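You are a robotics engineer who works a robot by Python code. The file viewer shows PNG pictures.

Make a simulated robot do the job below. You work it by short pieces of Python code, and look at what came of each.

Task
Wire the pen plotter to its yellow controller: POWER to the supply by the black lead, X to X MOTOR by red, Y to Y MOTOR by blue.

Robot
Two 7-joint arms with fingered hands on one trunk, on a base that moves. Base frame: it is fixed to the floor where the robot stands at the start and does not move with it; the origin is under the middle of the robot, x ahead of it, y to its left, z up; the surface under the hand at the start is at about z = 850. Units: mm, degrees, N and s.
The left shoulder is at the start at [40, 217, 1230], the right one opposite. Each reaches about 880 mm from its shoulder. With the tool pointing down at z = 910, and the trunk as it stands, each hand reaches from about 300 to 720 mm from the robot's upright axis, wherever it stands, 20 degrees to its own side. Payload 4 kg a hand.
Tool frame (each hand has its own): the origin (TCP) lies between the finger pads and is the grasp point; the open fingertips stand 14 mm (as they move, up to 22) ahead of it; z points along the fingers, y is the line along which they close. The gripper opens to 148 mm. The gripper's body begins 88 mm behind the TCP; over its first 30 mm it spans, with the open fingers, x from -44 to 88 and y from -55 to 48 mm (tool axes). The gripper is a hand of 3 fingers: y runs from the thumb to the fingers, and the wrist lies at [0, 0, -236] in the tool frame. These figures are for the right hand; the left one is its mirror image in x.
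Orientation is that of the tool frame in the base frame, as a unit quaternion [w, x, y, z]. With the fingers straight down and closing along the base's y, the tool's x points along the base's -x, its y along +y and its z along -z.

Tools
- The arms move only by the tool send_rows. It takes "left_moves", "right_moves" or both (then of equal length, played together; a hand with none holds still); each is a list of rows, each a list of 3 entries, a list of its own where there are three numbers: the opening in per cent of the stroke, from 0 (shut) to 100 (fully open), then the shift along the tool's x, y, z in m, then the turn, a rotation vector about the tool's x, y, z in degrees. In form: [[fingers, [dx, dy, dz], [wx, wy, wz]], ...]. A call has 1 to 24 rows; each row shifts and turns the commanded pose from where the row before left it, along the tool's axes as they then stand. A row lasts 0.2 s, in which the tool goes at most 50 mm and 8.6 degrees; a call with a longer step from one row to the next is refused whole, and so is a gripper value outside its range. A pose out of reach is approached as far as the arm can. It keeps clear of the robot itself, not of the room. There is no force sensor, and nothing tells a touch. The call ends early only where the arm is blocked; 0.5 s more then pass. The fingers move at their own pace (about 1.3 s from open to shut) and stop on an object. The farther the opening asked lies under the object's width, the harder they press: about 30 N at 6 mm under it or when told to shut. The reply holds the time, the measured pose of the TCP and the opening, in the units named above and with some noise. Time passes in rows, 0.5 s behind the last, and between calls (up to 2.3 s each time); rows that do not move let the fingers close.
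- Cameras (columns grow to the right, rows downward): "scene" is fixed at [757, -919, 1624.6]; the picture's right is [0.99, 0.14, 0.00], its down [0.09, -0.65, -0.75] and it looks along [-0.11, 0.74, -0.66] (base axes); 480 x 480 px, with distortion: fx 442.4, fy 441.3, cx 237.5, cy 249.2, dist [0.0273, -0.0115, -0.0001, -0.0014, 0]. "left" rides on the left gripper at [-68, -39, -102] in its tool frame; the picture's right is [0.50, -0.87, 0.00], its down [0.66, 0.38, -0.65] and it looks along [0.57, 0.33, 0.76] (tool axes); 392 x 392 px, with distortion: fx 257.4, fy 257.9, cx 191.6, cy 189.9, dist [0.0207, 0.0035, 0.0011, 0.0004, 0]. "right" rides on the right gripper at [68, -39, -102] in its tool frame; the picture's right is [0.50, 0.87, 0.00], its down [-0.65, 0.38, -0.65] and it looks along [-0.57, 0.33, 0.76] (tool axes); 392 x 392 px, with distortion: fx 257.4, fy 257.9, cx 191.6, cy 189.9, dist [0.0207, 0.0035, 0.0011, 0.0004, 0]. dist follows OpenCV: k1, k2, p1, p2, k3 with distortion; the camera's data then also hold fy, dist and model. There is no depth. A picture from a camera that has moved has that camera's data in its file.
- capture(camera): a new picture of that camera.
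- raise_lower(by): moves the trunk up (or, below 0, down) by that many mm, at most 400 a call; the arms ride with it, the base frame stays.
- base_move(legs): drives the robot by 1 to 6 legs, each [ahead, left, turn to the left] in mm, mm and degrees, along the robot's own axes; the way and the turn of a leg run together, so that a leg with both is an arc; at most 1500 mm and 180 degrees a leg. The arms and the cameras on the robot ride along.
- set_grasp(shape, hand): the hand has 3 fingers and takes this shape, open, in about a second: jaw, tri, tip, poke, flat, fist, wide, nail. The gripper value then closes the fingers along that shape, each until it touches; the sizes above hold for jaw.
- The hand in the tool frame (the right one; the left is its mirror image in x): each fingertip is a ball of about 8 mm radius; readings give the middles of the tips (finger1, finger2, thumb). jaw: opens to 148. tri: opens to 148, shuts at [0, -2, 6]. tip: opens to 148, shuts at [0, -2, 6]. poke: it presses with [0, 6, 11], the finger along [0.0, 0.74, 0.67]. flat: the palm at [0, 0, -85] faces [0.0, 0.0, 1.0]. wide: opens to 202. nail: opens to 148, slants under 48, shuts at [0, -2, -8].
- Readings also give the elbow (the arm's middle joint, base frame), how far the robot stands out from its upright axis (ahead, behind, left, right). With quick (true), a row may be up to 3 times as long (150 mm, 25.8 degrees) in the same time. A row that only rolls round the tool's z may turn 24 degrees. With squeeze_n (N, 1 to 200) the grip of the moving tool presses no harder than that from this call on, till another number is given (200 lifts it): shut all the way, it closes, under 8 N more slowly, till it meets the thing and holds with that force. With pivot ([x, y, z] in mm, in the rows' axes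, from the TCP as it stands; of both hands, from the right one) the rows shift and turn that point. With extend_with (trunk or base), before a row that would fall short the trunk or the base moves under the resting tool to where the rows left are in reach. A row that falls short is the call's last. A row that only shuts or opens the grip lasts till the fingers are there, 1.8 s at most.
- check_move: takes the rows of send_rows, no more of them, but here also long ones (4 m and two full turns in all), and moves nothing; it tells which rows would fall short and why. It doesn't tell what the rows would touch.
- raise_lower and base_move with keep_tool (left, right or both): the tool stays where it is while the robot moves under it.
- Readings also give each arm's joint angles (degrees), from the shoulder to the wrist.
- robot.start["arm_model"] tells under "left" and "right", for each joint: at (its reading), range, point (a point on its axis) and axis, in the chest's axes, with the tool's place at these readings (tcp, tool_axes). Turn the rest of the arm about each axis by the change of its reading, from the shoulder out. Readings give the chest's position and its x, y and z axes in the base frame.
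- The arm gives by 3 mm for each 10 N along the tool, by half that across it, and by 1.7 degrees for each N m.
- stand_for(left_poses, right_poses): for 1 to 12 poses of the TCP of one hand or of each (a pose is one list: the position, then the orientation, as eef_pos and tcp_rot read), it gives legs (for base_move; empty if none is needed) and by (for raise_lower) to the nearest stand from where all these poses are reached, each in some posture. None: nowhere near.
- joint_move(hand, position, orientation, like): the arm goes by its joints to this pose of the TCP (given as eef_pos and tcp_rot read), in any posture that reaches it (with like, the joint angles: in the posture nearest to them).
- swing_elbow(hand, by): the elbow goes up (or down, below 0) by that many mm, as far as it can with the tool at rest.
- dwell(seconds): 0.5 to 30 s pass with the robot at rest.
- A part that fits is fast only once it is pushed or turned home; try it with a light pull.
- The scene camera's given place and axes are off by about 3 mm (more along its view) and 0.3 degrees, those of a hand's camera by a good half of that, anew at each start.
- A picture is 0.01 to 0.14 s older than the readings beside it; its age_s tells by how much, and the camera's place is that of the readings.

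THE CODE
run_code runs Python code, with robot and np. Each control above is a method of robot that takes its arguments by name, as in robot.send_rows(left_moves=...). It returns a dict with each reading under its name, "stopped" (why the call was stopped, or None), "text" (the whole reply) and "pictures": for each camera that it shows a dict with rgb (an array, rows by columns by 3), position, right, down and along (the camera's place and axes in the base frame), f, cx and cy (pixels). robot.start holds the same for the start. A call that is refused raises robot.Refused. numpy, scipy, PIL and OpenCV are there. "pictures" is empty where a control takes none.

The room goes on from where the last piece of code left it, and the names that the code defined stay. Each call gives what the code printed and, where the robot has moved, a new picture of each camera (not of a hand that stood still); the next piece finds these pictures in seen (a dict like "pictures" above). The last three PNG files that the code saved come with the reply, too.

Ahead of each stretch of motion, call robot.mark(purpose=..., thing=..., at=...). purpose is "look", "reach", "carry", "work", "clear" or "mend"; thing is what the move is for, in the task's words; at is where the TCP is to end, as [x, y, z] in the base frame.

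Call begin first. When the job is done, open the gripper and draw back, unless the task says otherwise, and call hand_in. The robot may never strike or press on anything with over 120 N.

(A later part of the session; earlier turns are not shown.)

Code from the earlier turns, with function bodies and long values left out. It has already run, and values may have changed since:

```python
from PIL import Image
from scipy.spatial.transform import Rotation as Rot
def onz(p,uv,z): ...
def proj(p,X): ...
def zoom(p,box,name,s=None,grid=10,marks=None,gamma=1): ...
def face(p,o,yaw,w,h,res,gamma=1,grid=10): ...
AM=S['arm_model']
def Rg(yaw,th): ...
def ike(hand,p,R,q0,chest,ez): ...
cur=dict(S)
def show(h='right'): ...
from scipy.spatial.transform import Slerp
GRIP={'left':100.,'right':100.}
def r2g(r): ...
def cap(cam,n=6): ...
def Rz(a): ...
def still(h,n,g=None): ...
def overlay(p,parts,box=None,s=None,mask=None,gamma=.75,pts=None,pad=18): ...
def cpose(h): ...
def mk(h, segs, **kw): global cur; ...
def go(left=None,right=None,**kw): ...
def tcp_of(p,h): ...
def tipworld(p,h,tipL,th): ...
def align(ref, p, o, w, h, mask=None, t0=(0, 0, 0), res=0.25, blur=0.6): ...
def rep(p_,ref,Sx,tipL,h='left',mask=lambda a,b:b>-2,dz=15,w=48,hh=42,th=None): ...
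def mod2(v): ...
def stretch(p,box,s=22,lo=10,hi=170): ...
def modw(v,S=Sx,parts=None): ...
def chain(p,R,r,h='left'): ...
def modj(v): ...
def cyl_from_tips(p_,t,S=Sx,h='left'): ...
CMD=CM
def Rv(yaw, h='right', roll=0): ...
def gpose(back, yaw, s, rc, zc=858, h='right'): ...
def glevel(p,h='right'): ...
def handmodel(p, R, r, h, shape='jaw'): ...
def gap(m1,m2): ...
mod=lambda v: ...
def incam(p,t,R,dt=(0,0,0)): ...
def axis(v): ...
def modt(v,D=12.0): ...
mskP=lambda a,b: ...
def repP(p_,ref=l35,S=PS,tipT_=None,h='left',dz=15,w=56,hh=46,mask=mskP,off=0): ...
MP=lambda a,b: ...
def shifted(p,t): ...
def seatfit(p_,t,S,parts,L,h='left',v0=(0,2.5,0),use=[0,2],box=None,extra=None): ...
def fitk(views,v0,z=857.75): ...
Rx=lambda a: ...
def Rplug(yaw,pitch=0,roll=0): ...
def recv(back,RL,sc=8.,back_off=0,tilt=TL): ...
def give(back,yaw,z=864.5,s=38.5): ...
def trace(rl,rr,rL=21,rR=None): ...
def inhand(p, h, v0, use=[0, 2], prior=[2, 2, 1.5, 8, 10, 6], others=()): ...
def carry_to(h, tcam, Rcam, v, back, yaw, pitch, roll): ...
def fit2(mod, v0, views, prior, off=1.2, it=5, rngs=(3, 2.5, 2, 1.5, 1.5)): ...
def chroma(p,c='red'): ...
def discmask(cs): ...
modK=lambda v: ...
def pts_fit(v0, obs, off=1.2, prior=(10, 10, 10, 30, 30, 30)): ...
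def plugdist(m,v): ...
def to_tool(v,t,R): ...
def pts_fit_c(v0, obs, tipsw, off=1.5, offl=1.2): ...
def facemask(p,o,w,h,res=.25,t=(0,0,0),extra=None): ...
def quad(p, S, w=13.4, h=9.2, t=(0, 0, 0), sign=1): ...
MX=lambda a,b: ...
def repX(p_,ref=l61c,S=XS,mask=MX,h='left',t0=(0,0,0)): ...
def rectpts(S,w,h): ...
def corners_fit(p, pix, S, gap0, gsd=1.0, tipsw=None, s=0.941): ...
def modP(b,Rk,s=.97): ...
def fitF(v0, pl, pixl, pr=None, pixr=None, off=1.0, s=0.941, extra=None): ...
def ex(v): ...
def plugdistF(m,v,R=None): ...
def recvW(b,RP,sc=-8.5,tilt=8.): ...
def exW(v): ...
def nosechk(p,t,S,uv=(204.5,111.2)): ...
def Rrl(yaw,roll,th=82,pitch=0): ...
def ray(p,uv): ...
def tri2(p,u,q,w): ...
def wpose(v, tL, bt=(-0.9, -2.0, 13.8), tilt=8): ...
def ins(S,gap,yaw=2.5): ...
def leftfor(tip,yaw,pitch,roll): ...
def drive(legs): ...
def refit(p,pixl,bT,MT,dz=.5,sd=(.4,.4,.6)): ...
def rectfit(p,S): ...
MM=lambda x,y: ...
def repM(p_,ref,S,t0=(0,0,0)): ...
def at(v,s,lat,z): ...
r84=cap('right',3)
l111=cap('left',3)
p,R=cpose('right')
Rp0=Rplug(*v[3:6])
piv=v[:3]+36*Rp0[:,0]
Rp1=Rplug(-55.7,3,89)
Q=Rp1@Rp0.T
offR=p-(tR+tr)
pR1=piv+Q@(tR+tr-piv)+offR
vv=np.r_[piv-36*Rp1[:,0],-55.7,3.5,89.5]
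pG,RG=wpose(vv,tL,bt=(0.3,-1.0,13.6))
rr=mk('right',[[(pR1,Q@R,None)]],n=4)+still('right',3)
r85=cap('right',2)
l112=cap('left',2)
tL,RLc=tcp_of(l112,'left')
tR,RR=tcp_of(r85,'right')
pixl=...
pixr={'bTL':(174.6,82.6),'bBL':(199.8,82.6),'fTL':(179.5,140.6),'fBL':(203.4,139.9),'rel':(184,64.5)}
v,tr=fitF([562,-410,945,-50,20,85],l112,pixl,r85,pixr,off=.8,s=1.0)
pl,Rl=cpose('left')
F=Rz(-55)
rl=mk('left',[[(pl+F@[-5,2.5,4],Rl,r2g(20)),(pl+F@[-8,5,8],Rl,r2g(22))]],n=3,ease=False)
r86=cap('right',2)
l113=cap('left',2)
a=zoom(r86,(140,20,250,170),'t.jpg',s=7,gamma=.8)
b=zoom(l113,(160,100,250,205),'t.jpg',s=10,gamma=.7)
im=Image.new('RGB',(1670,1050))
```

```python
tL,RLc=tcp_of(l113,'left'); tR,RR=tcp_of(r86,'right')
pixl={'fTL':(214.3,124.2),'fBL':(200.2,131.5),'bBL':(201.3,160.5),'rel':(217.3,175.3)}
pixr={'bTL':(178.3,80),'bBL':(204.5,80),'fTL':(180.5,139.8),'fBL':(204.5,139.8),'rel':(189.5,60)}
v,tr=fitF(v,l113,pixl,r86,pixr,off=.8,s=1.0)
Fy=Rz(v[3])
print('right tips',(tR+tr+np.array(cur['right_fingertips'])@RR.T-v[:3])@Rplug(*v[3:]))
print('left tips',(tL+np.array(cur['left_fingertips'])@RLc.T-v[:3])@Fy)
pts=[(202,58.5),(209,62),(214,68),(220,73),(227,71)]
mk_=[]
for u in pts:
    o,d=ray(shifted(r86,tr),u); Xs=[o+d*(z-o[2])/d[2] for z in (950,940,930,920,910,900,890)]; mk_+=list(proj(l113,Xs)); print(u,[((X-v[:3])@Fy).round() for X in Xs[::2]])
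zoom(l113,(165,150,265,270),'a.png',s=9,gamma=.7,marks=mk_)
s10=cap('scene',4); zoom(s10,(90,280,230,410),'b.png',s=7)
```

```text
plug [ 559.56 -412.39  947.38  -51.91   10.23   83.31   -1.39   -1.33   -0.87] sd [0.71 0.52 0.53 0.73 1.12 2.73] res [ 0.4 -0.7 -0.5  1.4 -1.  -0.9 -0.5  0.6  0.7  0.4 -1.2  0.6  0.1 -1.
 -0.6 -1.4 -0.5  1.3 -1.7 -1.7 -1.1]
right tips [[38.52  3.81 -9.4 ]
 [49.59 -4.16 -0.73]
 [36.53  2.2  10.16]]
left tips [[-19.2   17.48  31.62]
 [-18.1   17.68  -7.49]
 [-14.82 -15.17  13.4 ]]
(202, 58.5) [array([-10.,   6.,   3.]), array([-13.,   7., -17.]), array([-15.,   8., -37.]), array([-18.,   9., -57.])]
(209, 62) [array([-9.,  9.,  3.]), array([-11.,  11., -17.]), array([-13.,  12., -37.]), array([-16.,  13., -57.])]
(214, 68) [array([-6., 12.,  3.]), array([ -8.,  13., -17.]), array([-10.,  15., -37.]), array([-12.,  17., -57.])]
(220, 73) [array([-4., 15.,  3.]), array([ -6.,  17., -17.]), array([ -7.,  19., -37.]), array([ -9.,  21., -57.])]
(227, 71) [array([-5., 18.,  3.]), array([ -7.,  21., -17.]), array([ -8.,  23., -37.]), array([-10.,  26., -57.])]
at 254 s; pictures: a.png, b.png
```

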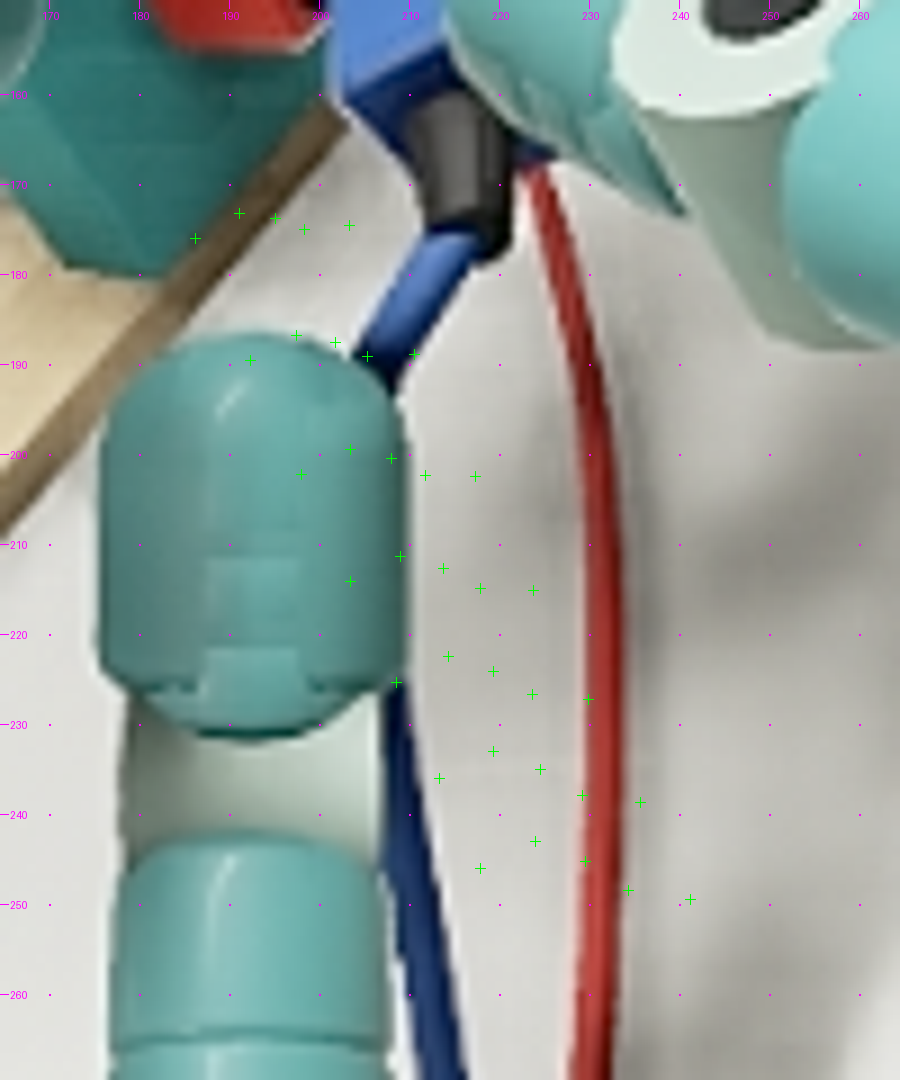

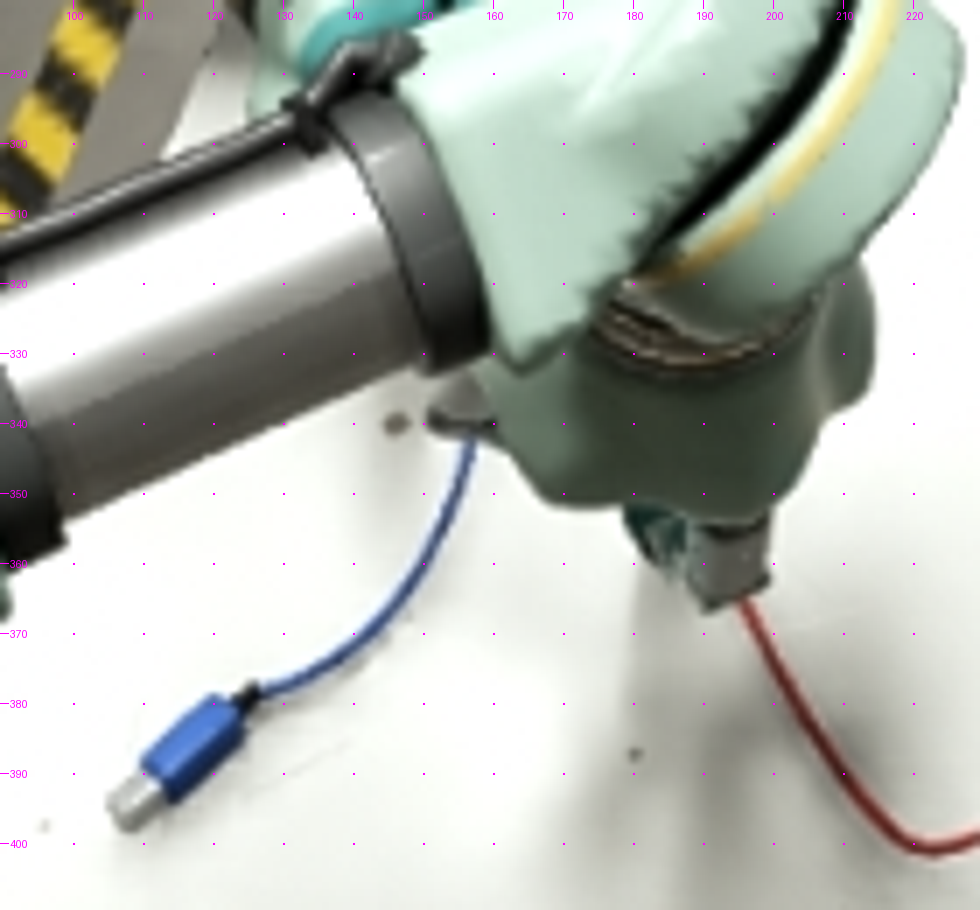

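```python
off=CMD['left'][0]-tL; F=Rz(-54); b0=v[:3].copy(); RG=Rplug(-54.5,5,88)@Rg(0,82)
def cen(s,lat,z): return b0+F@[s,lat,z]-6*RG[:,2]+off
rl=mk('left',[[(cen(-34,8,17),RG,r2g(22)),(cen(-39,-5,18),RG,r2g(22)),(cen(-36,-17,12),RG,r2g(22)),(cen(-28,-18,0),RG,r2g(22))]],n=8)
trace(rl,still('right',8))
r=go(left=rl)
r87=cap('right',2); l114=cap('left',2)
a=zoom(r87,(120,0,260,170),'t.jpg',s=6,gamma=.8); b=zoom(l114,(130,80,250,250),'t.jpg',s=6,gamma=.7)
im=Image.new('RGB',(1560,1020)); im.paste(a,(0,0)); im.paste(b,(840,0)); im.save('a.png'); show('right')
```

```text
[ 549. -385.  962.] [ 587. -448.  961.] [(('th0', 'th0'), np.float64(39.0))] low 885.0 942.0
[ 545. -378.  964.] [ 587. -448.  961.] [(('th0', 'th0'), np.float64(47.6))] low 884.0 942.0
[ 539. -377.  965.] [ 587. -448.  961.] [(('th0', 'th0'), np.float64(51.7))] low 884.0 942.0
[ 530. -380.  966.] [ 587. -448.  961.] [(('th0', 'th1'), np.float64(55.0))] low 884.0 942.0
[ 523. -385.  964.] [ 587. -448.  961.] [(('th0', 'th1'), np.float64(55.9))] low 882.0 942.0
[ 521. -391.  959.] [ 587. -448.  961.] [(('th0', 'th0'), np.float64(54.8))] low 877.0 942.0
[ 522. -395.  952.] [ 587. -448.  961.] [(('th0', 'th0'), np.float64(52.5))] low 871.0 942.0
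[ 525. -397.  948.] [ 587. -448.  961.] [(('f10', 'th0'), np.float64(50.4))] low 866.0 942.0
left meas [ 523.5 -395.7  950.3] -cmd [-1.09  0.92  2.61] rot [ 0.09 -0.21  0.15] w 27.9 tips [[-18.7, 10.4, 5.7], [19.5, 10.8, 5.3], [0.1, -22.2, 6.6]] q [  53.   44.  -99.  107.  -69.  -45. -119.] t 255.9
right [ 586.5 -445.3  961.1] q [83.0, 7.0, -83.0, 48.4, 135.6, -106.9, 66.8] w 9.2 tips [[8.6, 6.1, 4.3], [-7.3, 4.9, 4.7], [-0.2, -11.6, 5.2]] elbow [396.7, -672.6, 1191.4] base [-4.3, -438.0, -0.6] t 255.9
at 256 s; pictures: scene, left, a.png
```

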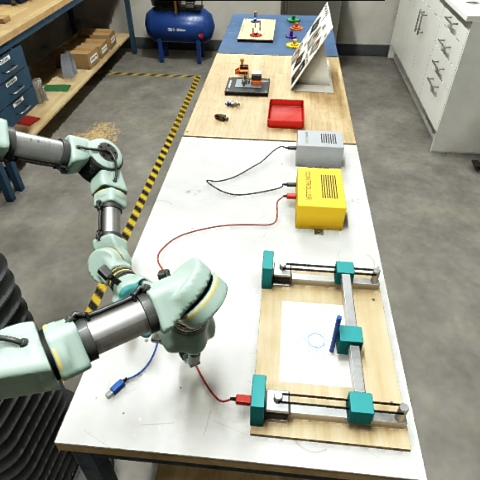

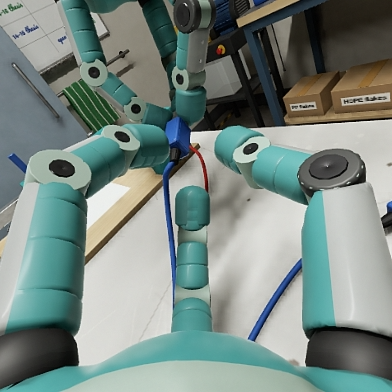

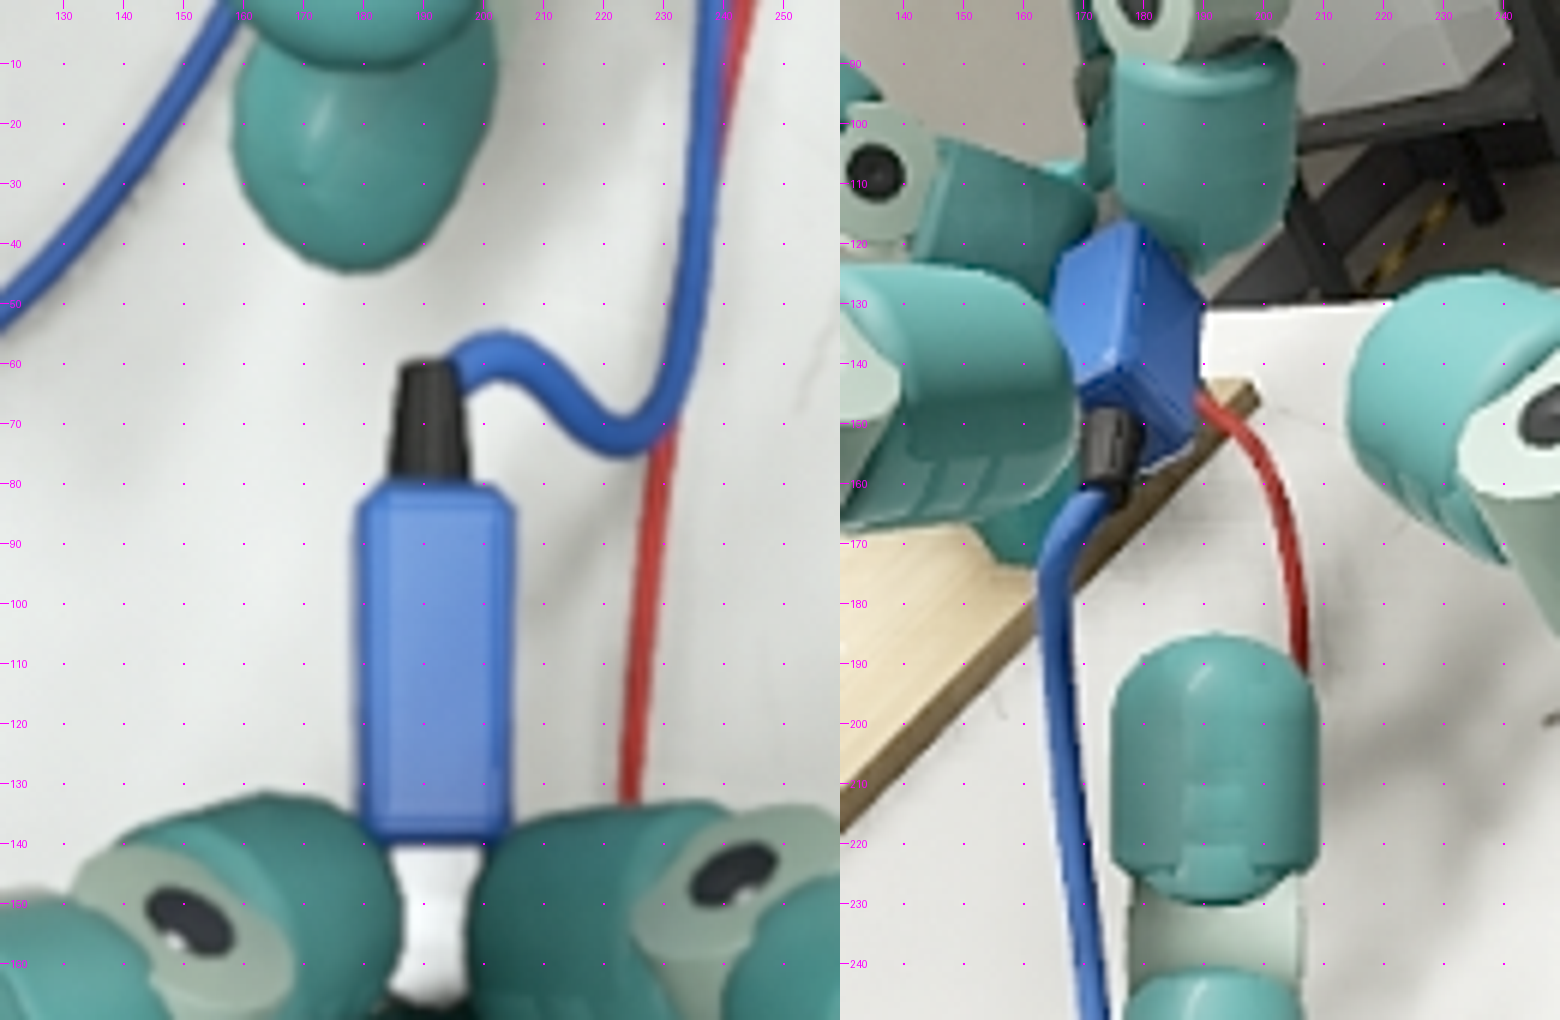

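```python
tL,RLc=tcp_of(l114,'left'); tR,RR=tcp_of(r87,'right')
pixl={'fTL':(178.2,116.3),'fBL':(165.8,123.2),'fTR':(190,132.5),'bTL':(174.8,139.8),'bTR':(189.2,152.8),'rel':(173.3,161.2)}
pixr={'bTL':(178.7,79.7),'bBL':(205.3,79.7),'fTL':(179.9,140.2),'fBL':(204.3,140),'rel':(190.8,59.5)}
v,tr=fitF(v,l114,pixl,r87,pixr,off=.8,s=1.0)
print('right tips',(tR+tr+np.array(cur['right_fingertips'])@RR.T-v[:3])@Rplug(*v[3:]))
print('left tips',(tL+np.array(cur['left_fingertips'])@RLc.T-v[:3])@Rz(v[3]))
print(RLc.T@(v[:3]-tL), RLc.T@Rplug(*v[3:])[:,0], CMD['left'][0]-tL)
```

```text
plug [ 560.88 -411.56  948.18  -51.93    8.14   83.97   -0.33   -0.73   -0.86] sd [0.72 0.44 0.41 0.62 0.85 1.49] res [ 0.4 -0.6 -0.3  0.7  1.  -1.4 -0.3 -1.8 -1.2  2.8 -0.4  0.1  0.8  0.7
 -1.3  0.8  1.1 -1.1 -0.  -1.3 -1.   0.8 -0.4 -0.9 -1.1]
right tips [[38.4   5.24 -9.04]
 [49.52 -2.52 -0.63]
 [36.51  2.91 10.52]]
left tips [[-32.29  -5.82  18.82]
 [-29.38  -6.8  -19.26]
 [-26.81 -38.83   1.58]]
[ 2.65 14.09 36.7 ] [-0.05 -0.1   0.99] [-0.82 -2.21 -0.67]
at 256 s; pictures: none, as the robot has not moved
```

```python
robot.mark(purpose='reach',thing='blue lead plug (hand over)',at=[551,-402,948])
vv=np.r_[v[:3],-52.5,6,85]; pG,RG=wpose(vv,tL,bt=(0.3,-1.0,13.3)); F=Rz(-52.5)
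rl=mk('left',[[(pG+F@[-7,-12,-1],RG,r2g(20)),(pG+F@[-1,-6,0],RG,r2g(18)),(pG,RG,r2g(16.4))]],n=6)
trace(rl,still('right',6))
r=go(left=rl,squeeze_n=6)
r88=cap('right',2); l115=cap('left',2)
a=zoom(r88,(140,20,250,170),'t.jpg',s=7,gamma=.8); b=zoom(l115,(160,100,240,195),'t.jpg',s=11,gamma=.7)
im=Image.new('RGB',(1650,1050)); im.paste(a,(0,0)); im.paste(b,(770,0)); im.save('a.png'); show('right')
```

```text
[ 526. -399.  947.] [ 587. -448.  961.] [(('f10', 'th0'), np.float64(47.8))] low 865.0 942.0
[ 530. -402.  946.] [ 587. -448.  961.] [(('f10', 'th0'), np.float64(42.6))] low 863.0 942.0
[ 535. -405.  946.] [ 587. -448.  961.] [(('th0', 'th0'), np.float64(37.2))] low 862.0 942.0
[ 542. -406.  946.] [ 587. -448.  961.] [(('th0', 'th0'), np.float64(31.0))] low 862.0 942.0
[ 548. -406.  946.] [ 587. -448.  961.] [(('th0', 'th0'), np.float64(25.4))] low 863.0 942.0
[ 551. -404.  946.] [ 587. -448.  961.] [(('th0', 'th0'), np.float64(24.6))] low 863.0 942.0
left meas [ 551.8 -404.   946.2] -cmd [ 0.49 -0.26 -0.3 ] rot [ 0.1  -0.04  0.18] w 16.1 tips [[-13.9, 7.0, 5.3], [13.9, 8.6, 5.1], [0.1, -15.7, 5.8]] q [  53.   40.  -97.  102.  -68.  -44. -116.] t 257.7
right [ 586.5 -445.5  961.1] q [83.0, 7.1, -83.0, 48.4, 135.5, -106.9, 66.8] w 9.2 tips [[8.6, 6.1, 4.3], [-7.3, 4.9, 4.7], [-0.2, -11.6, 5.2]] elbow [396.7, -672.6, 1191.4] base [-4.3, -438.0, -0.6] t 257.7
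at 258 s; pictures: scene, left, a.png
```

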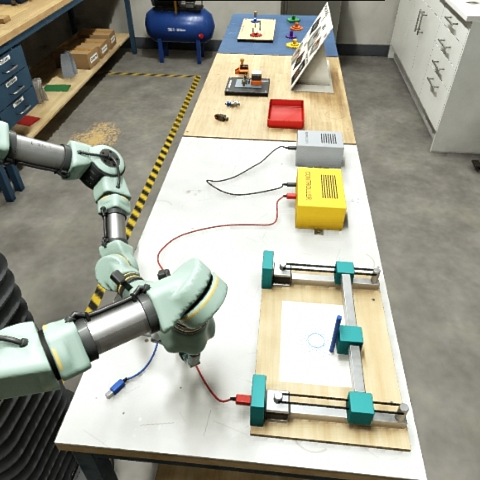

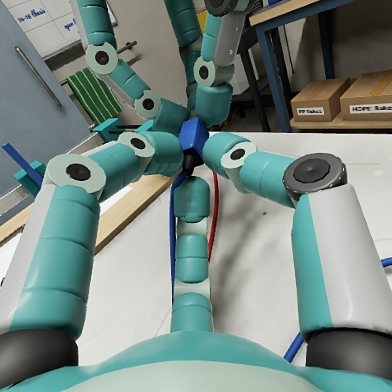

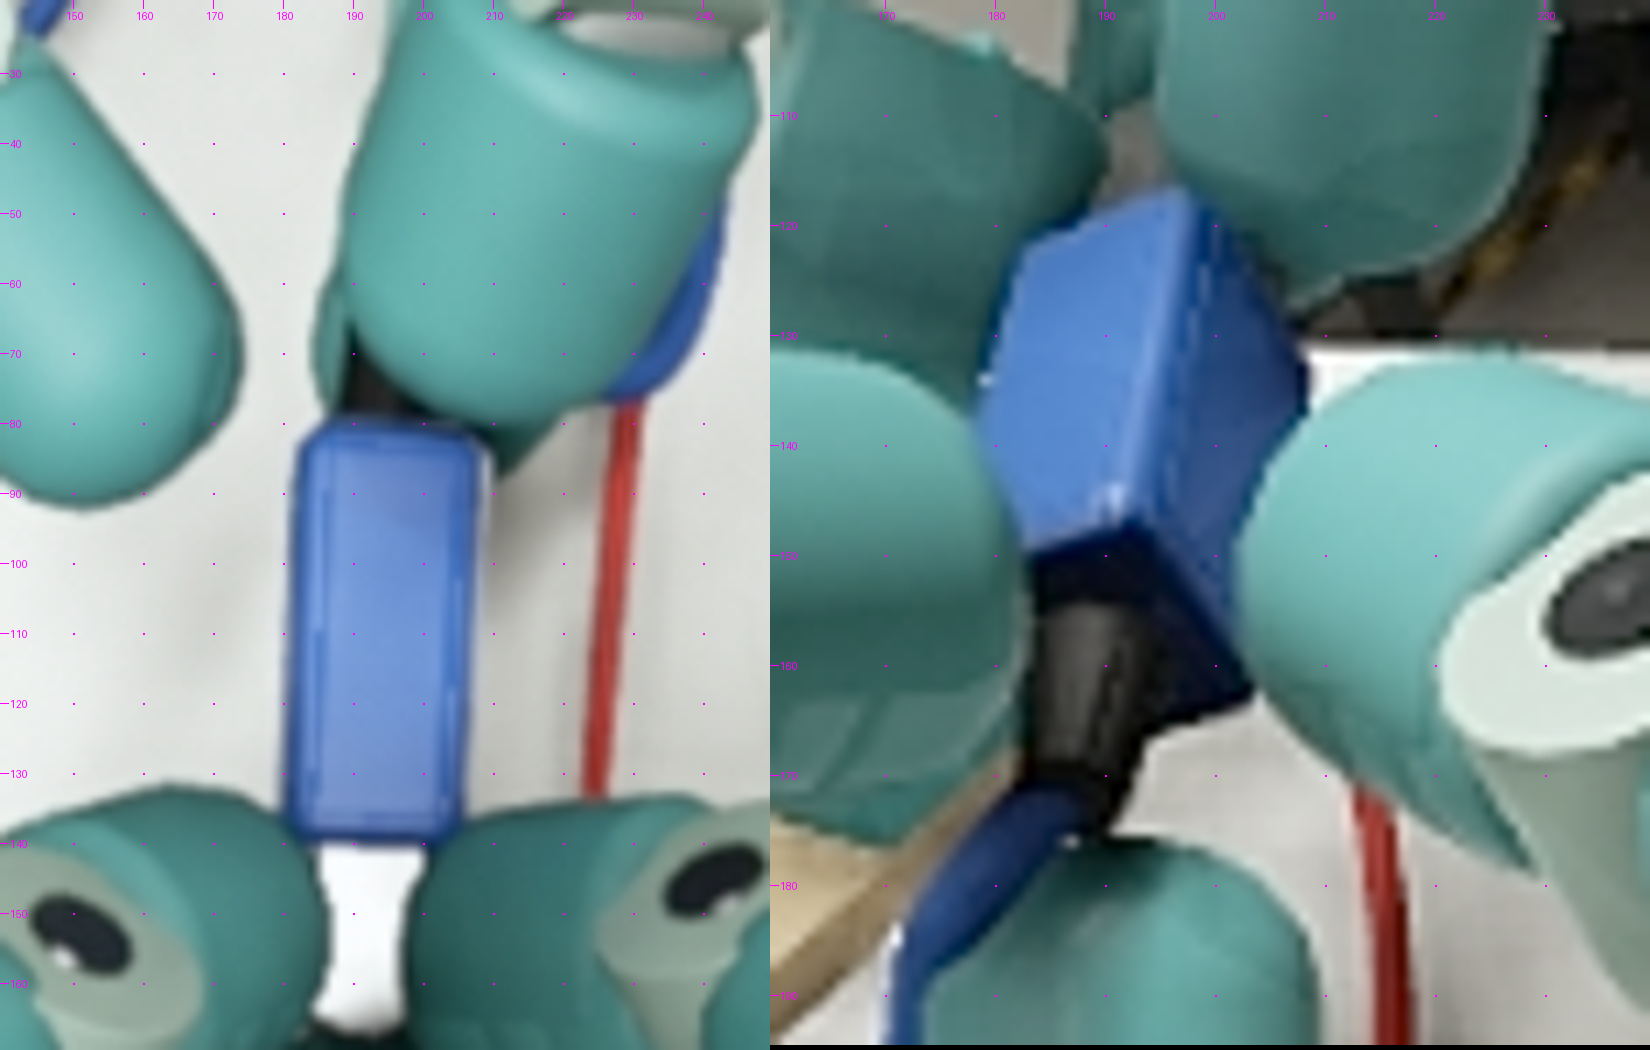

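```python
tL,RLc=tcp_of(l115,'left'); tR,RR=tcp_of(r88,'right')
pixl={'fTL':(197.5,116.3),'fBL':(182.7,121.8),'fTR':(208.6,132.2),'bTL':(192.2,146.8),'bTR':(203.6,163.1),'rel':(186.6,172.7)}
pixr={'bTL':(182.1,78.8),'bBL':(208.3,79.5),'fTL':(179.8,140),'fBL':(205.6,140.2)}
v,tr=fitF(v,l115,pixl,r88,pixr,off=.8,s=1.0)
print('left tips',(tL+np.array(cur['left_fingertips'])@RLc.T-v[:3])@Rplug(*v[3:]))
print(RLc.T@(v[:3]-tL), RLc.T@Rplug(*v[3:])[:,0], CMD['left'][0]-tL)
```

```text
plug [ 563.07 -411.42  947.67  -55.98   12.07   87.49   -0.08   -1.17   -0.93] sd [0.72 0.46 0.45 0.62 0.84 1.35] res [ 0.2 -2.  -2.3 -0.5  0.5  1.9 -0.7 -1.3  1.5  2.  -0.  -0.   0.9  1.
 -0.9  1.9  0.7 -1.8 -1.4 -0.8 -0.1 -1.5 -1.2]
left tips [[ -8.18  13.73  -4.55]
 [-11.5  -13.91  -5.12]
 [ -4.36   0.04  18.03]]
[-0.91  1.02 13.77] [-0.1  -0.21  0.97] [-1.23 -1.05  0.89]
at 258 s; pictures: none, as the robot has not moved
```

```python
pl,Rl=cpose('left'); R2=Rz(-2)@Rl
pG=pl+Rl@[-1.8,1.8,.8]; pG=pG+Rl@[0,0,13]-R2@[0,0,13]
rl=mk('left',[[(pG,R2,r2g(16))]],n=1,ease=False); rl=[[GRIP['left']]+rl[0][1:]]+still('left',1)+still('left',1,0)
r=go(left=rl,squeeze_n=6)
r89=cap('right',2); l116=cap('left',2)
a=zoom(r89,(140,20,250,170),'t.jpg',s=7,gamma=.8); b=zoom(l116,(160,100,240,195),'t.jpg',s=11,gamma=.7)
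im=Image.new('RGB',(1650,1050)); im.paste(a,(0,0)); im.paste(b,(770,0)); im.save('a.png'); show('right')
```

```text
left meas [ 554.1 -401.9  949. ] -cmd [0.62 0.57 0.83] rot [ 0.01  0.01 -0.08] w 0.0 tips [[-9.5, 5.6, 6.1], [8.9, 5.8, 6.6], [-0.5, -5.1, 6.2]] q [  54.   41.  -98.  101.  -72.  -42. -111.] t 259.9
right [ 587.8 -446.3  961.8] q [83.0, 7.1, -83.0, 48.4, 135.5, -106.9, 66.8] w 10.2 tips [[8.0, 6.3, 5.0], [-7.6, 3.7, 4.4], [-0.2, -11.6, 5.2]] elbow [396.7, -672.6, 1191.4] base [-4.3, -438.0, -0.6] t 259.9
at 260 s; pictures: scene, left, a.png
```

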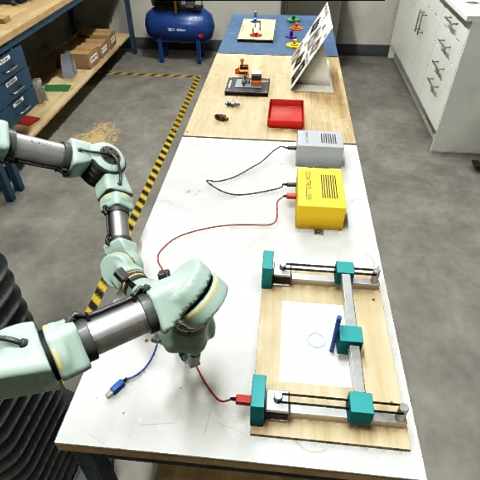

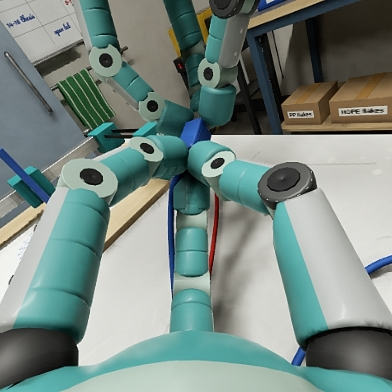

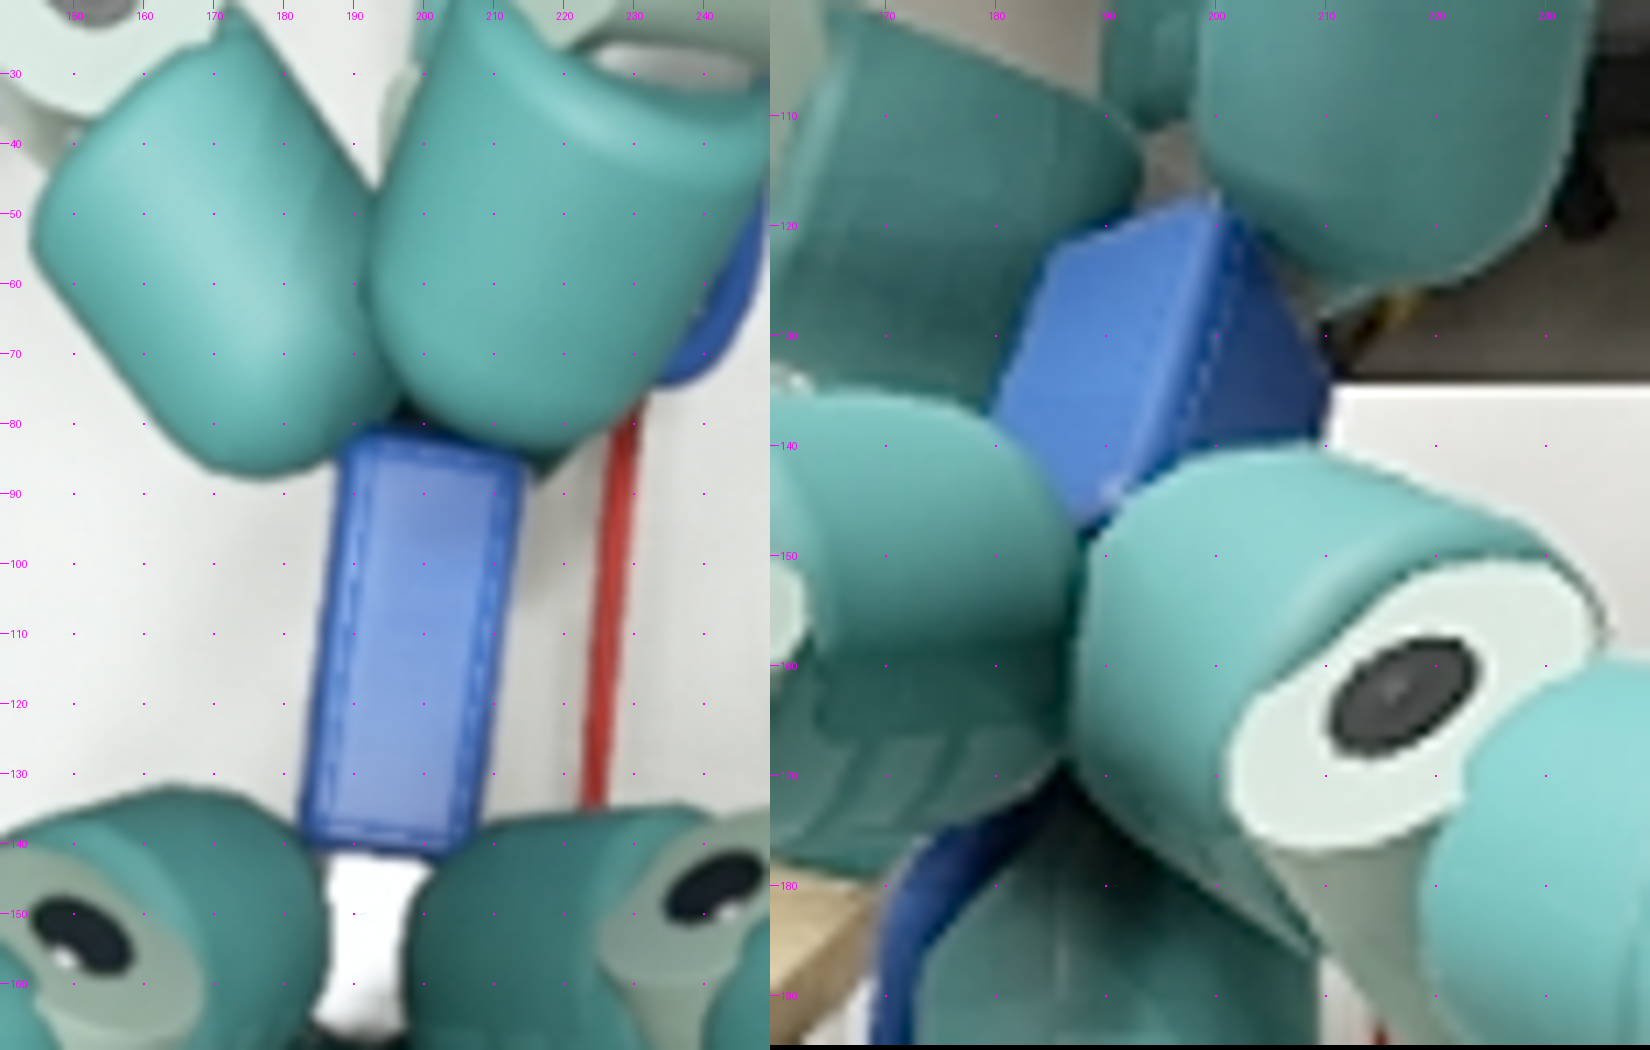

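```python
robot.mark(purpose='clear',thing='blue lead plug (right lets go)',at=[596,-462,993])
r=go(right=still('right',1,r2g(19)))
l117=cap('left',3); r90=cap('right',3)
a=zoom(r90,(140,20,250,190),'t.jpg',s=6,gamma=.8); b=zoom(l117,(160,100,240,190),'t.jpg',s=11,gamma=.7)
im=Image.new('RGB',(1540,1020)); im.paste(a,(0,0)); im.paste(b,(660,0)); im.save('a.png'); show('left')
```

```text
right meas [ 587.2 -447.2  962.7] -cmd [0.36 0.85 1.91] rot [-0.04 -0.09 -0.17] w 21.5 tips [[17.2, 10.6, 6.1], [-18.2, 10.2, 6.3], [-0.8, -18.6, 5.9]] q [  83.    7.  -83.   49.  136. -107.   67.] t 262.0
left [ 554.6 -402.2  949.1] q [54.1, 40.7, -97.5, 100.8, -72.2, -42.5, -111.4] w 0.6 tips [[-8.4, 5.2, 5.9], [8.8, 4.4, 6.2], [0.2, -6.1, 6.1]] elbow [281.1, -8.4, 1054.2] base [-4.3, -438.0, -0.6] t 262.0
at 262 s; pictures: scene, right, a.png
```

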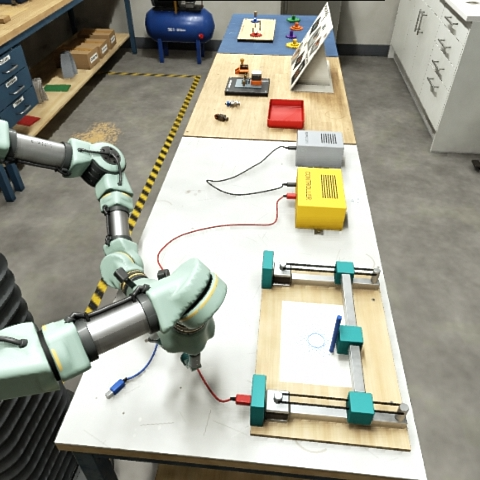

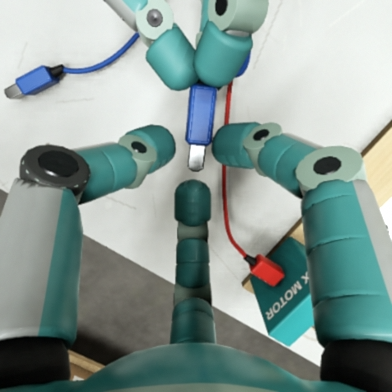

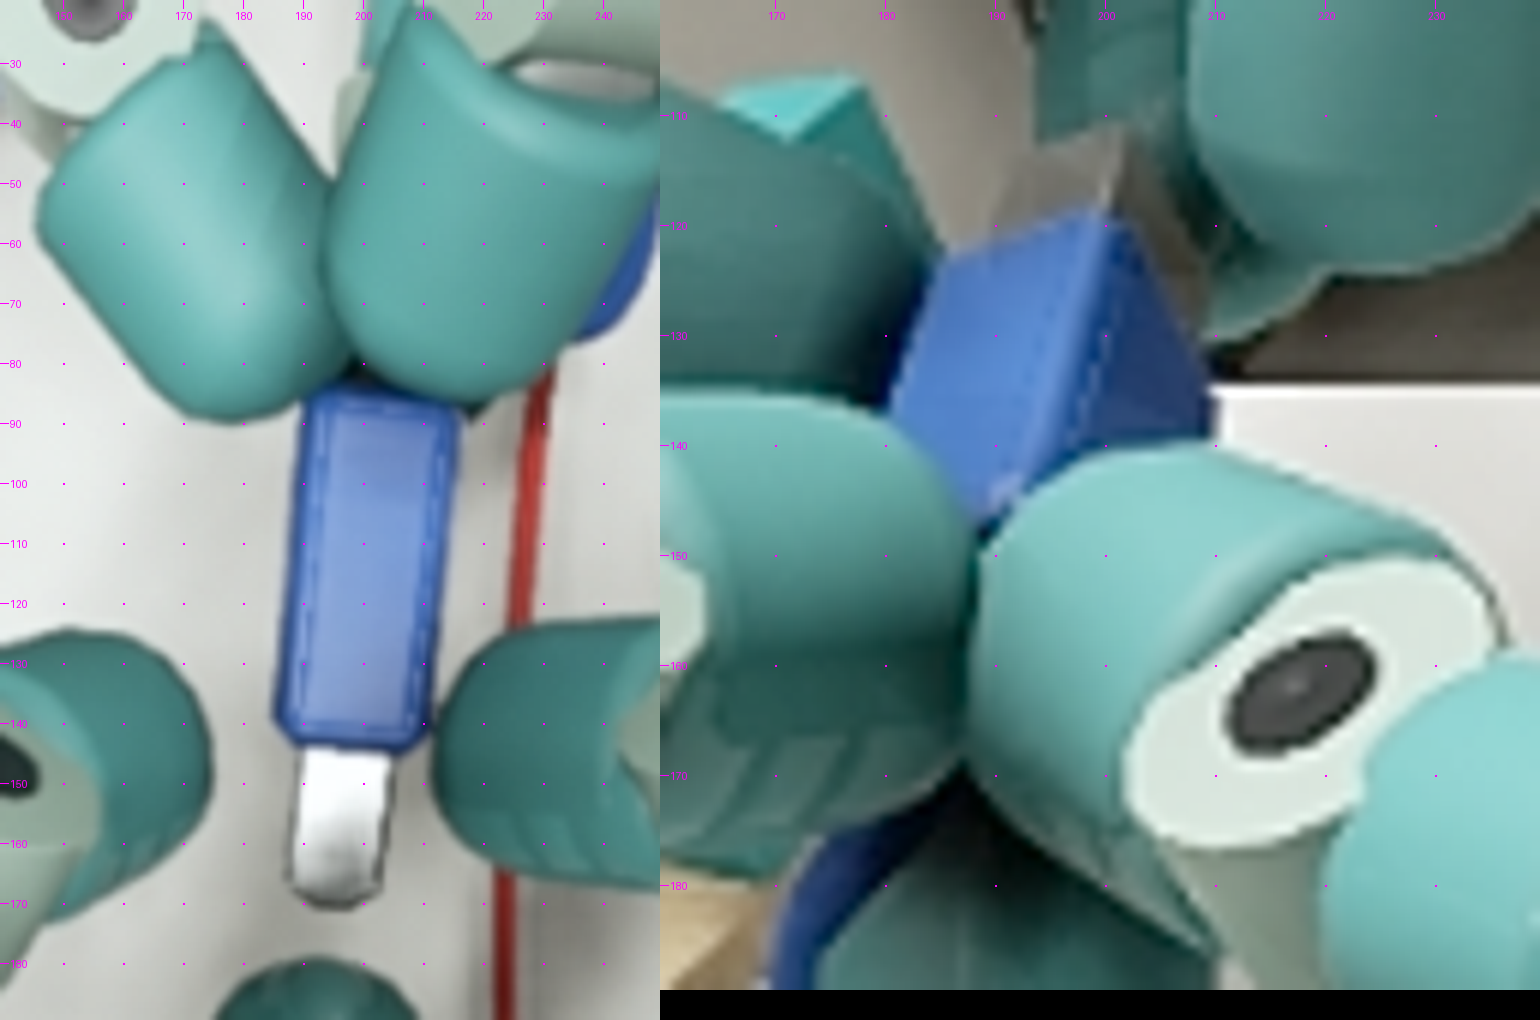

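```python
tL,RLc=tcp_of(l117,'left'); tR,RR=tcp_of(r90,'right')
pixl={'fTL':(200.2,118.2),'fBL':(184.8,122.4),'fTR':(210.2,135.4),'bTL':(191.3,144.8),'nTL':(201.5,111.5),'nBL':(191.6,114.2)}
pixr={'bTL':(190.2,83.7),'bBL':(216.3,85.8),'fTL':(185.2,143.2),'fBL':(210.6,145.3),'nTL':(187.4,169.8),'nBL':(202.6,171.2)}
v,tr=fitF(v,l117,pixl,r90,pixr,off=.8,s=1.0)
print('left tips',(tL+np.array(cur['left_fingertips'])@RLc.T-v[:3])@Rplug(*v[3:]))
bT,MT=to_tool(v,tL,RLc); tipT=bT+38.5*MT[:,0]
b_=onz(r90,(58,72),858); n_=onz(r90,(8,92),858); print(b_,n_,np.degrees(np.arctan2(*(n_-b_)[1::-1])))
vB2=fitk([(r90,None,None)],[b_[0],b_[1],np.degrees(np.arctan2(*(n_-b_)[1::-1]))])
a=overlay(shifted(r90,tr),modP(v[:3],Rplug(*v[3:6]),.99),box=(140,20,250,190),s=6); b=overlay(l117,modP(v[:3],Rplug(*v[3:6]),.99),box=(160,100,240,190),s=11)
im=Image.new('RGB',(1540,1020)); im.paste(a,(0,0)); im.paste(b,(660,0)); im.save('a.png')
ch=np.array(cur['chest position']); print(AM['right']['range'])
print(ike('right',*give(vB2,vB2[2],z=866,s=40),[82,19,-102,92,108,-90,126],ch,1200))
```

```text
plug [ 564.72 -411.62  949.85  -58.74    5.72   88.19   -1.02   -1.25   -1.74] sd [0.73 0.53 0.5  0.51 0.74 1.53] res [-0.1 -1.2 -1.8  1.6  0.5  2.8  0.6 -0.8 -0.2 -2.2 -0.5 -0.5  1.   1.6
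 -0.8  2.2  0.7 -0.1 -1.6  0.   0.1 -2.1 -0.7 -2.2 -1.3 -1.6 -2.2]
left tips [[ -8.3    6.52  -2.95]
 [ -7.67 -10.61  -1.38]
 [ -5.65  -1.5    8.47]]
back [-1.66  0.91 13.4 ] tip [-1.31 -7.01 50.26] yaw,pitch,roll with the hand at Rg(0,76) [-0.54 -1.87 92.8 ]
[ 468.15 -466.17  858.  ] [ 443.11 -504.19  858.  ] -123.36922644503613
plug [ 464.32 -470.   -118.47] [0.1  0.12 0.2 ] (146, 0.5248429706038716)
[[-66.0, 170.0], [-23.0, 147.0], [-147.0, 147.0], [2.0, 144.0], [-164.0, 164.0], [-164.0, 164.0], [-172.0, 172.0]]
(array([  86.12,   21.91, -109.83,  103.45,  105.3 ,  -83.19,  166.05]), np.float64(9.959389651028957e-05), array([ 386.79, -760.1 , 1199.98]))
at 262 s; pictures: a.png
```

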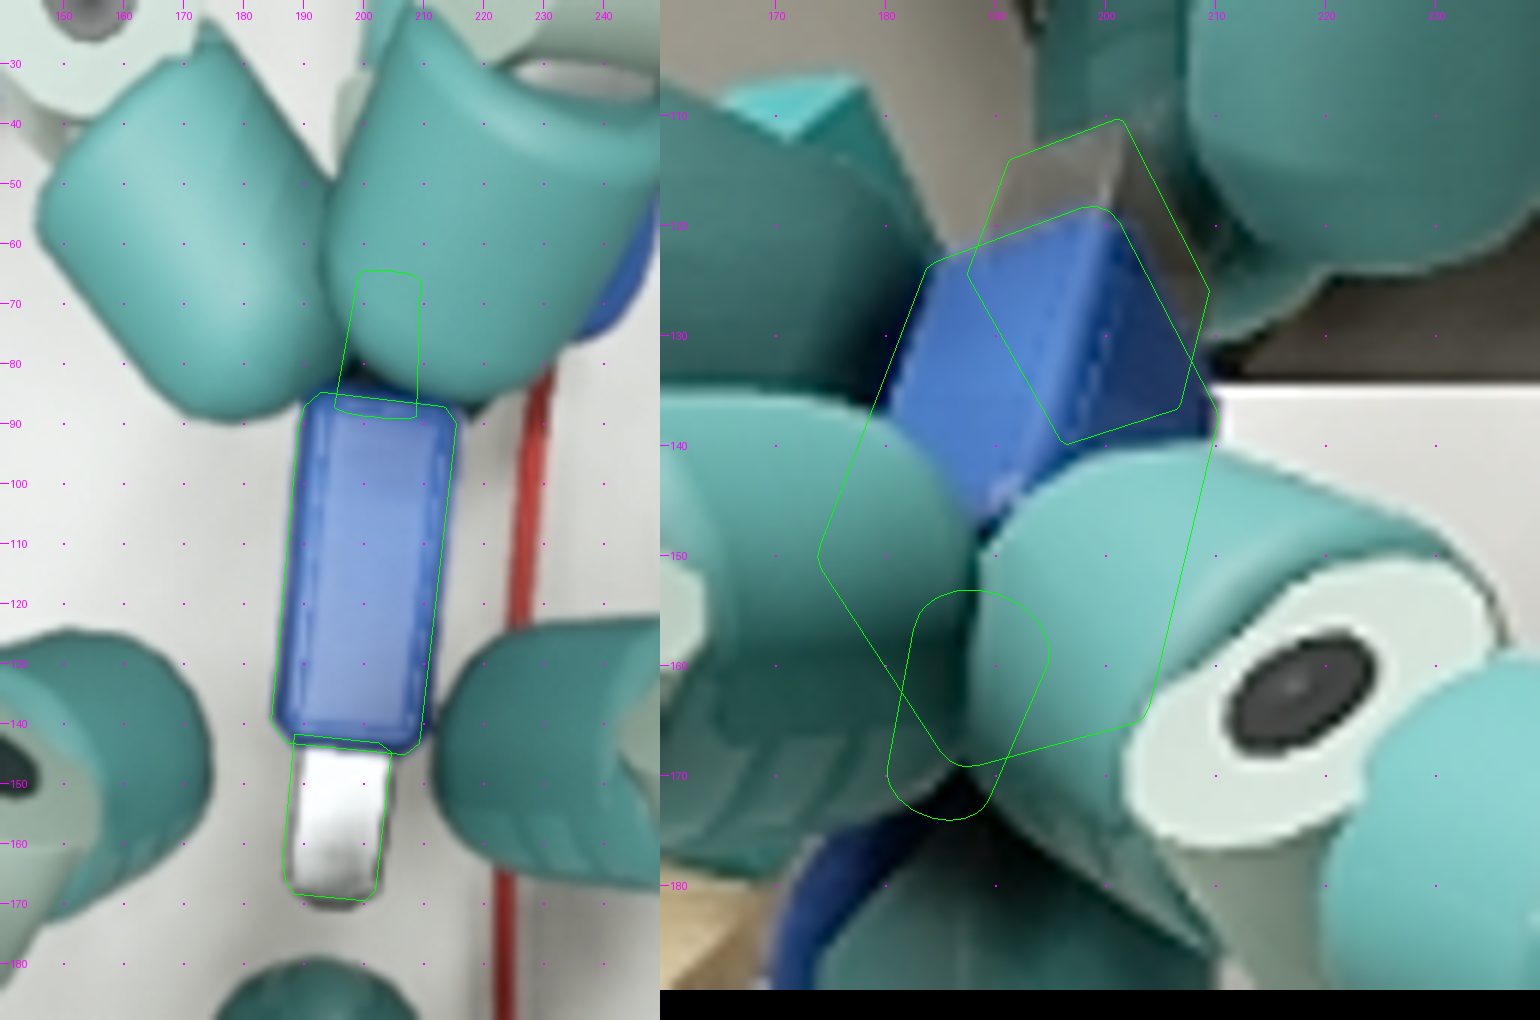

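```python
YM=np.array([703.8,-153,890.3])
p,R=cpose('right'); f=Rz(-56)[:,0]; Rp=Rv(-95); S2=Slerp([0,1],Rot.from_matrix([R,Rp]))
rr=mk('right',[[(p+f*7+[0,0,10],R,r2g(22)),(p+f*18+[0,0,32],R,r2g(23)),([560,-500,1000],S2(.5).as_matrix(),r2g(21)),([490,-510,980],Rp,r2g(19))]],n=15)
pl,Rl=cpose('left'); off=pl-tL; print(off)
pX,RX=ins(YM,14)
w=[leftfor([603,-385,955],-40,2,58)+(0,),leftfor([630,-290,945],-20,0,28)+(0,),leftfor([655,-185,915],-2,0,4)+(0,),(pX+[-.5,0,0],RX,0)]
rl=still('left',3)+mk('left',[w],n=19)
rr=rr+still('right',7,r2g(19))
print(max(np.linalg.norm(x[2]) for x in rl),max(np.linalg.norm(x[1]) for x in rl),max(np.linalg.norm(x[2]) for x in rr))
print(robot.check_move(left_moves=rl,right_moves=rr)['text'])
trace(rl,rr)
```

```text
[-1.38  0.3   1.08]
6.064102707582974 0.03150122167583264 3.8254967608115247
every row is in reach
left fingertips at the last pose, as now bent (base frame): [[643.0, -148.0, 888.0], [644.0, -166.0, 889.0], [646.0, -157.0, 899.0]]
right fingertips at the last pose, as now bent (base frame): [[507.0, -501.0, 975.0], [487.0, -528.0, 975.0], [473.0, -498.0, 975.0]]
[ 553. -402.  948.] [ 590. -453.  970.] [(('th0', 'th0'), np.float64(29.5))] low 865.0 947.0
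[ 553. -402.  948.] [ 597. -461.  991.] [(('f10', 'f10'), np.float64(46.7))] low 865.0 968.0
[ 553. -402.  948.] [ 596. -469.  995.] [(('f10', 'f10'), np.float64(53.3))] low 865.0 973.0
[ 554. -399.  949.] [ 592. -476.  997.] [(('f10', 'f10'), np.float64(60.3))] low 868.0 975.0
[ 555. -393.  951.] [ 586. -483.  998.] [(('th0', 'f10'), np.float64(67.0))] low 874.0 977.0
[ 556. -385.  952.] [ 579. -490.  999.] [(('th0', 'f10'), np.float64(73.1))] low 882.0 979.0
[ 557. -376.  953.] [ 571. -495. 1000.] [(('th0', 'f10'), np.float64(81.6))] low 890.0 980.0
[ 559. -367.  954.] [ 563. -499. 1000.] [(('th0', 'f10'), np.float64(92.0))] low 898.0 981.0
[ 561. -357.  954.] [ 555. -502. 1000.] [(('th0', 'f10'), np.float64(102.1))] low 900.0 982.0
[ 563. -346.  954.] [ 545. -504.  998.] [(('th1', 'f10'), np.float64(112.4))] low 901.0 981.0
[ 566. -334.  953.] [ 535. -506.  996.] [(('th2', 'cam'), np.float64(122.1))] low 902.0 979.0
[ 569. -321.  952.] [ 523. -508.  992.] [(('th2', 'cam'), np.float64(122.1))] low 903.0 976.0
[ 572. -307.  951.] [ 510. -509.  988.] [(('th2', 'cam'), np.float64(125.4))] low 904.0 972.0
[ 576. -292.  949.] [ 497. -510.  983.] [(('th2', 'cam'), np.float64(132.3))] low 905.0 968.0
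[ 580. -277.  948.] [ 490. -510.  980.] [(('th2', 'cam'), np.float64(144.5))] low 907.0 965.0
[ 584. -260.  945.] [ 490. -510.  980.] [(('pal', 'cam'), np.float64(157.9))] low 907.0 965.0
[ 587. -242.  941.] [ 490. -510.  980.] [(('pal', 'cam'), np.float64(173.3))] low 905.0 965.0
[ 591. -223.  935.] [ 490. -510.  980.] [(('pal', 'cam'), np.float64(190.5))] low 902.0 965.0
[ 596. -204.  928.] [ 490. -510.  980.] [(('pal', 'cam'), np.float64(208.8))] low 898.0 965.0
[ 603. -185.  919.] [ 490. -510.  980.] [(('wri', 'cam'), np.float64(220.2))] low 893.0 965.0
[ 624. -167.  904.] [ 490. -510.  980.] [(('wri', 'cam'), np.float64(226.1))] low 878.0 965.0
[ 638. -157.  894.] [ 490. -510.  980.] [(('wri', 'cam'), np.float64(229.6))] low 867.0 965.0
at 262 s; pictures: scene
```

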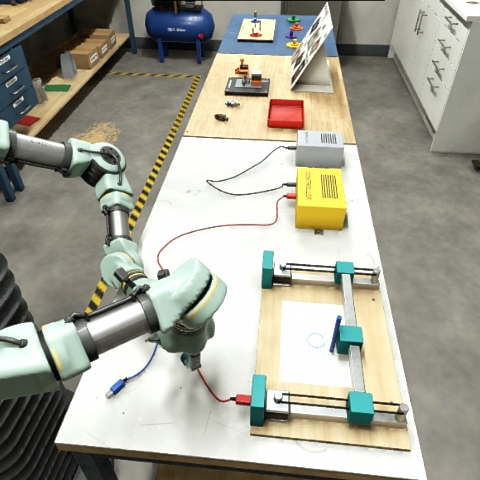

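```python
rl0=mk('left',[w],n=20,v=30)
rl=still('left',3)+rl0; rr=rr+still('right',1,r2g(19))
print([round(np.linalg.norm(x[1])*1000) for x in rl],max(np.linalg.norm(x[2]) for x in rl))
robot.mark(purpose='carry',thing='blue lead plug to Y MOTOR',at=[float(x) for x in pX])
r=go(left=rl,right=rr)
l118=cap('left',6); s11=cap('scene',8); r91=cap('right',5)
Y2,vq=quad(l118,YM); print(Y2)
a=face(l118,YM+[0,0,10],2.5,90,100,.1,.8); b=zoom(l118,(165,90,235,165),'t.jpg',s=13,gamma=.7)
im=Image.new('RGB',(1810,1000)); im.paste(a,(0,0)); im.paste(b,(900,0)); im.save('a.png')
```

```text
[0, 0, 0, 3, 7, 8, 9, 9, 10, 11, 12, 13, 14, 15, 16, 17, 20, 21, 21, 19, 19, 24, 12] 5.981397084789076
left meas [ 639.2 -158.7  896.7] -cmd [ 1.16 -1.25  2.61] rot [-0.09 -0.03 -0.08] w 0.6 tips [[-8.4, 5.2, 5.9], [8.8, 4.4, 6.2], [0.2, -6.1, 6.1]] q [ 34.  45. -61. 100. -15. -59. -70.] t 267.0
right meas [ 488.3 -508.8  980.8] -cmd [-1.7  1.2  0.8] rot [ 0.11 -0.46  0.03] w 21.8 tips [[17.2, 10.6, 6.1], [-15.5, 9.8, 6.0], [-0.8, -18.6, 5.9]] q [  98.   22. -103.   99.  123.  -94.  138.] t 267.0
socket [ 0.45  0.37 12.3   8.47 -0.73] [0.1  0.08 0.19 0.15 0.99] (56, 0.43235277351364826)
[ 703.78 -152.55  890.67]
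at 267 s; pictures: scene, right, left, a.png
```

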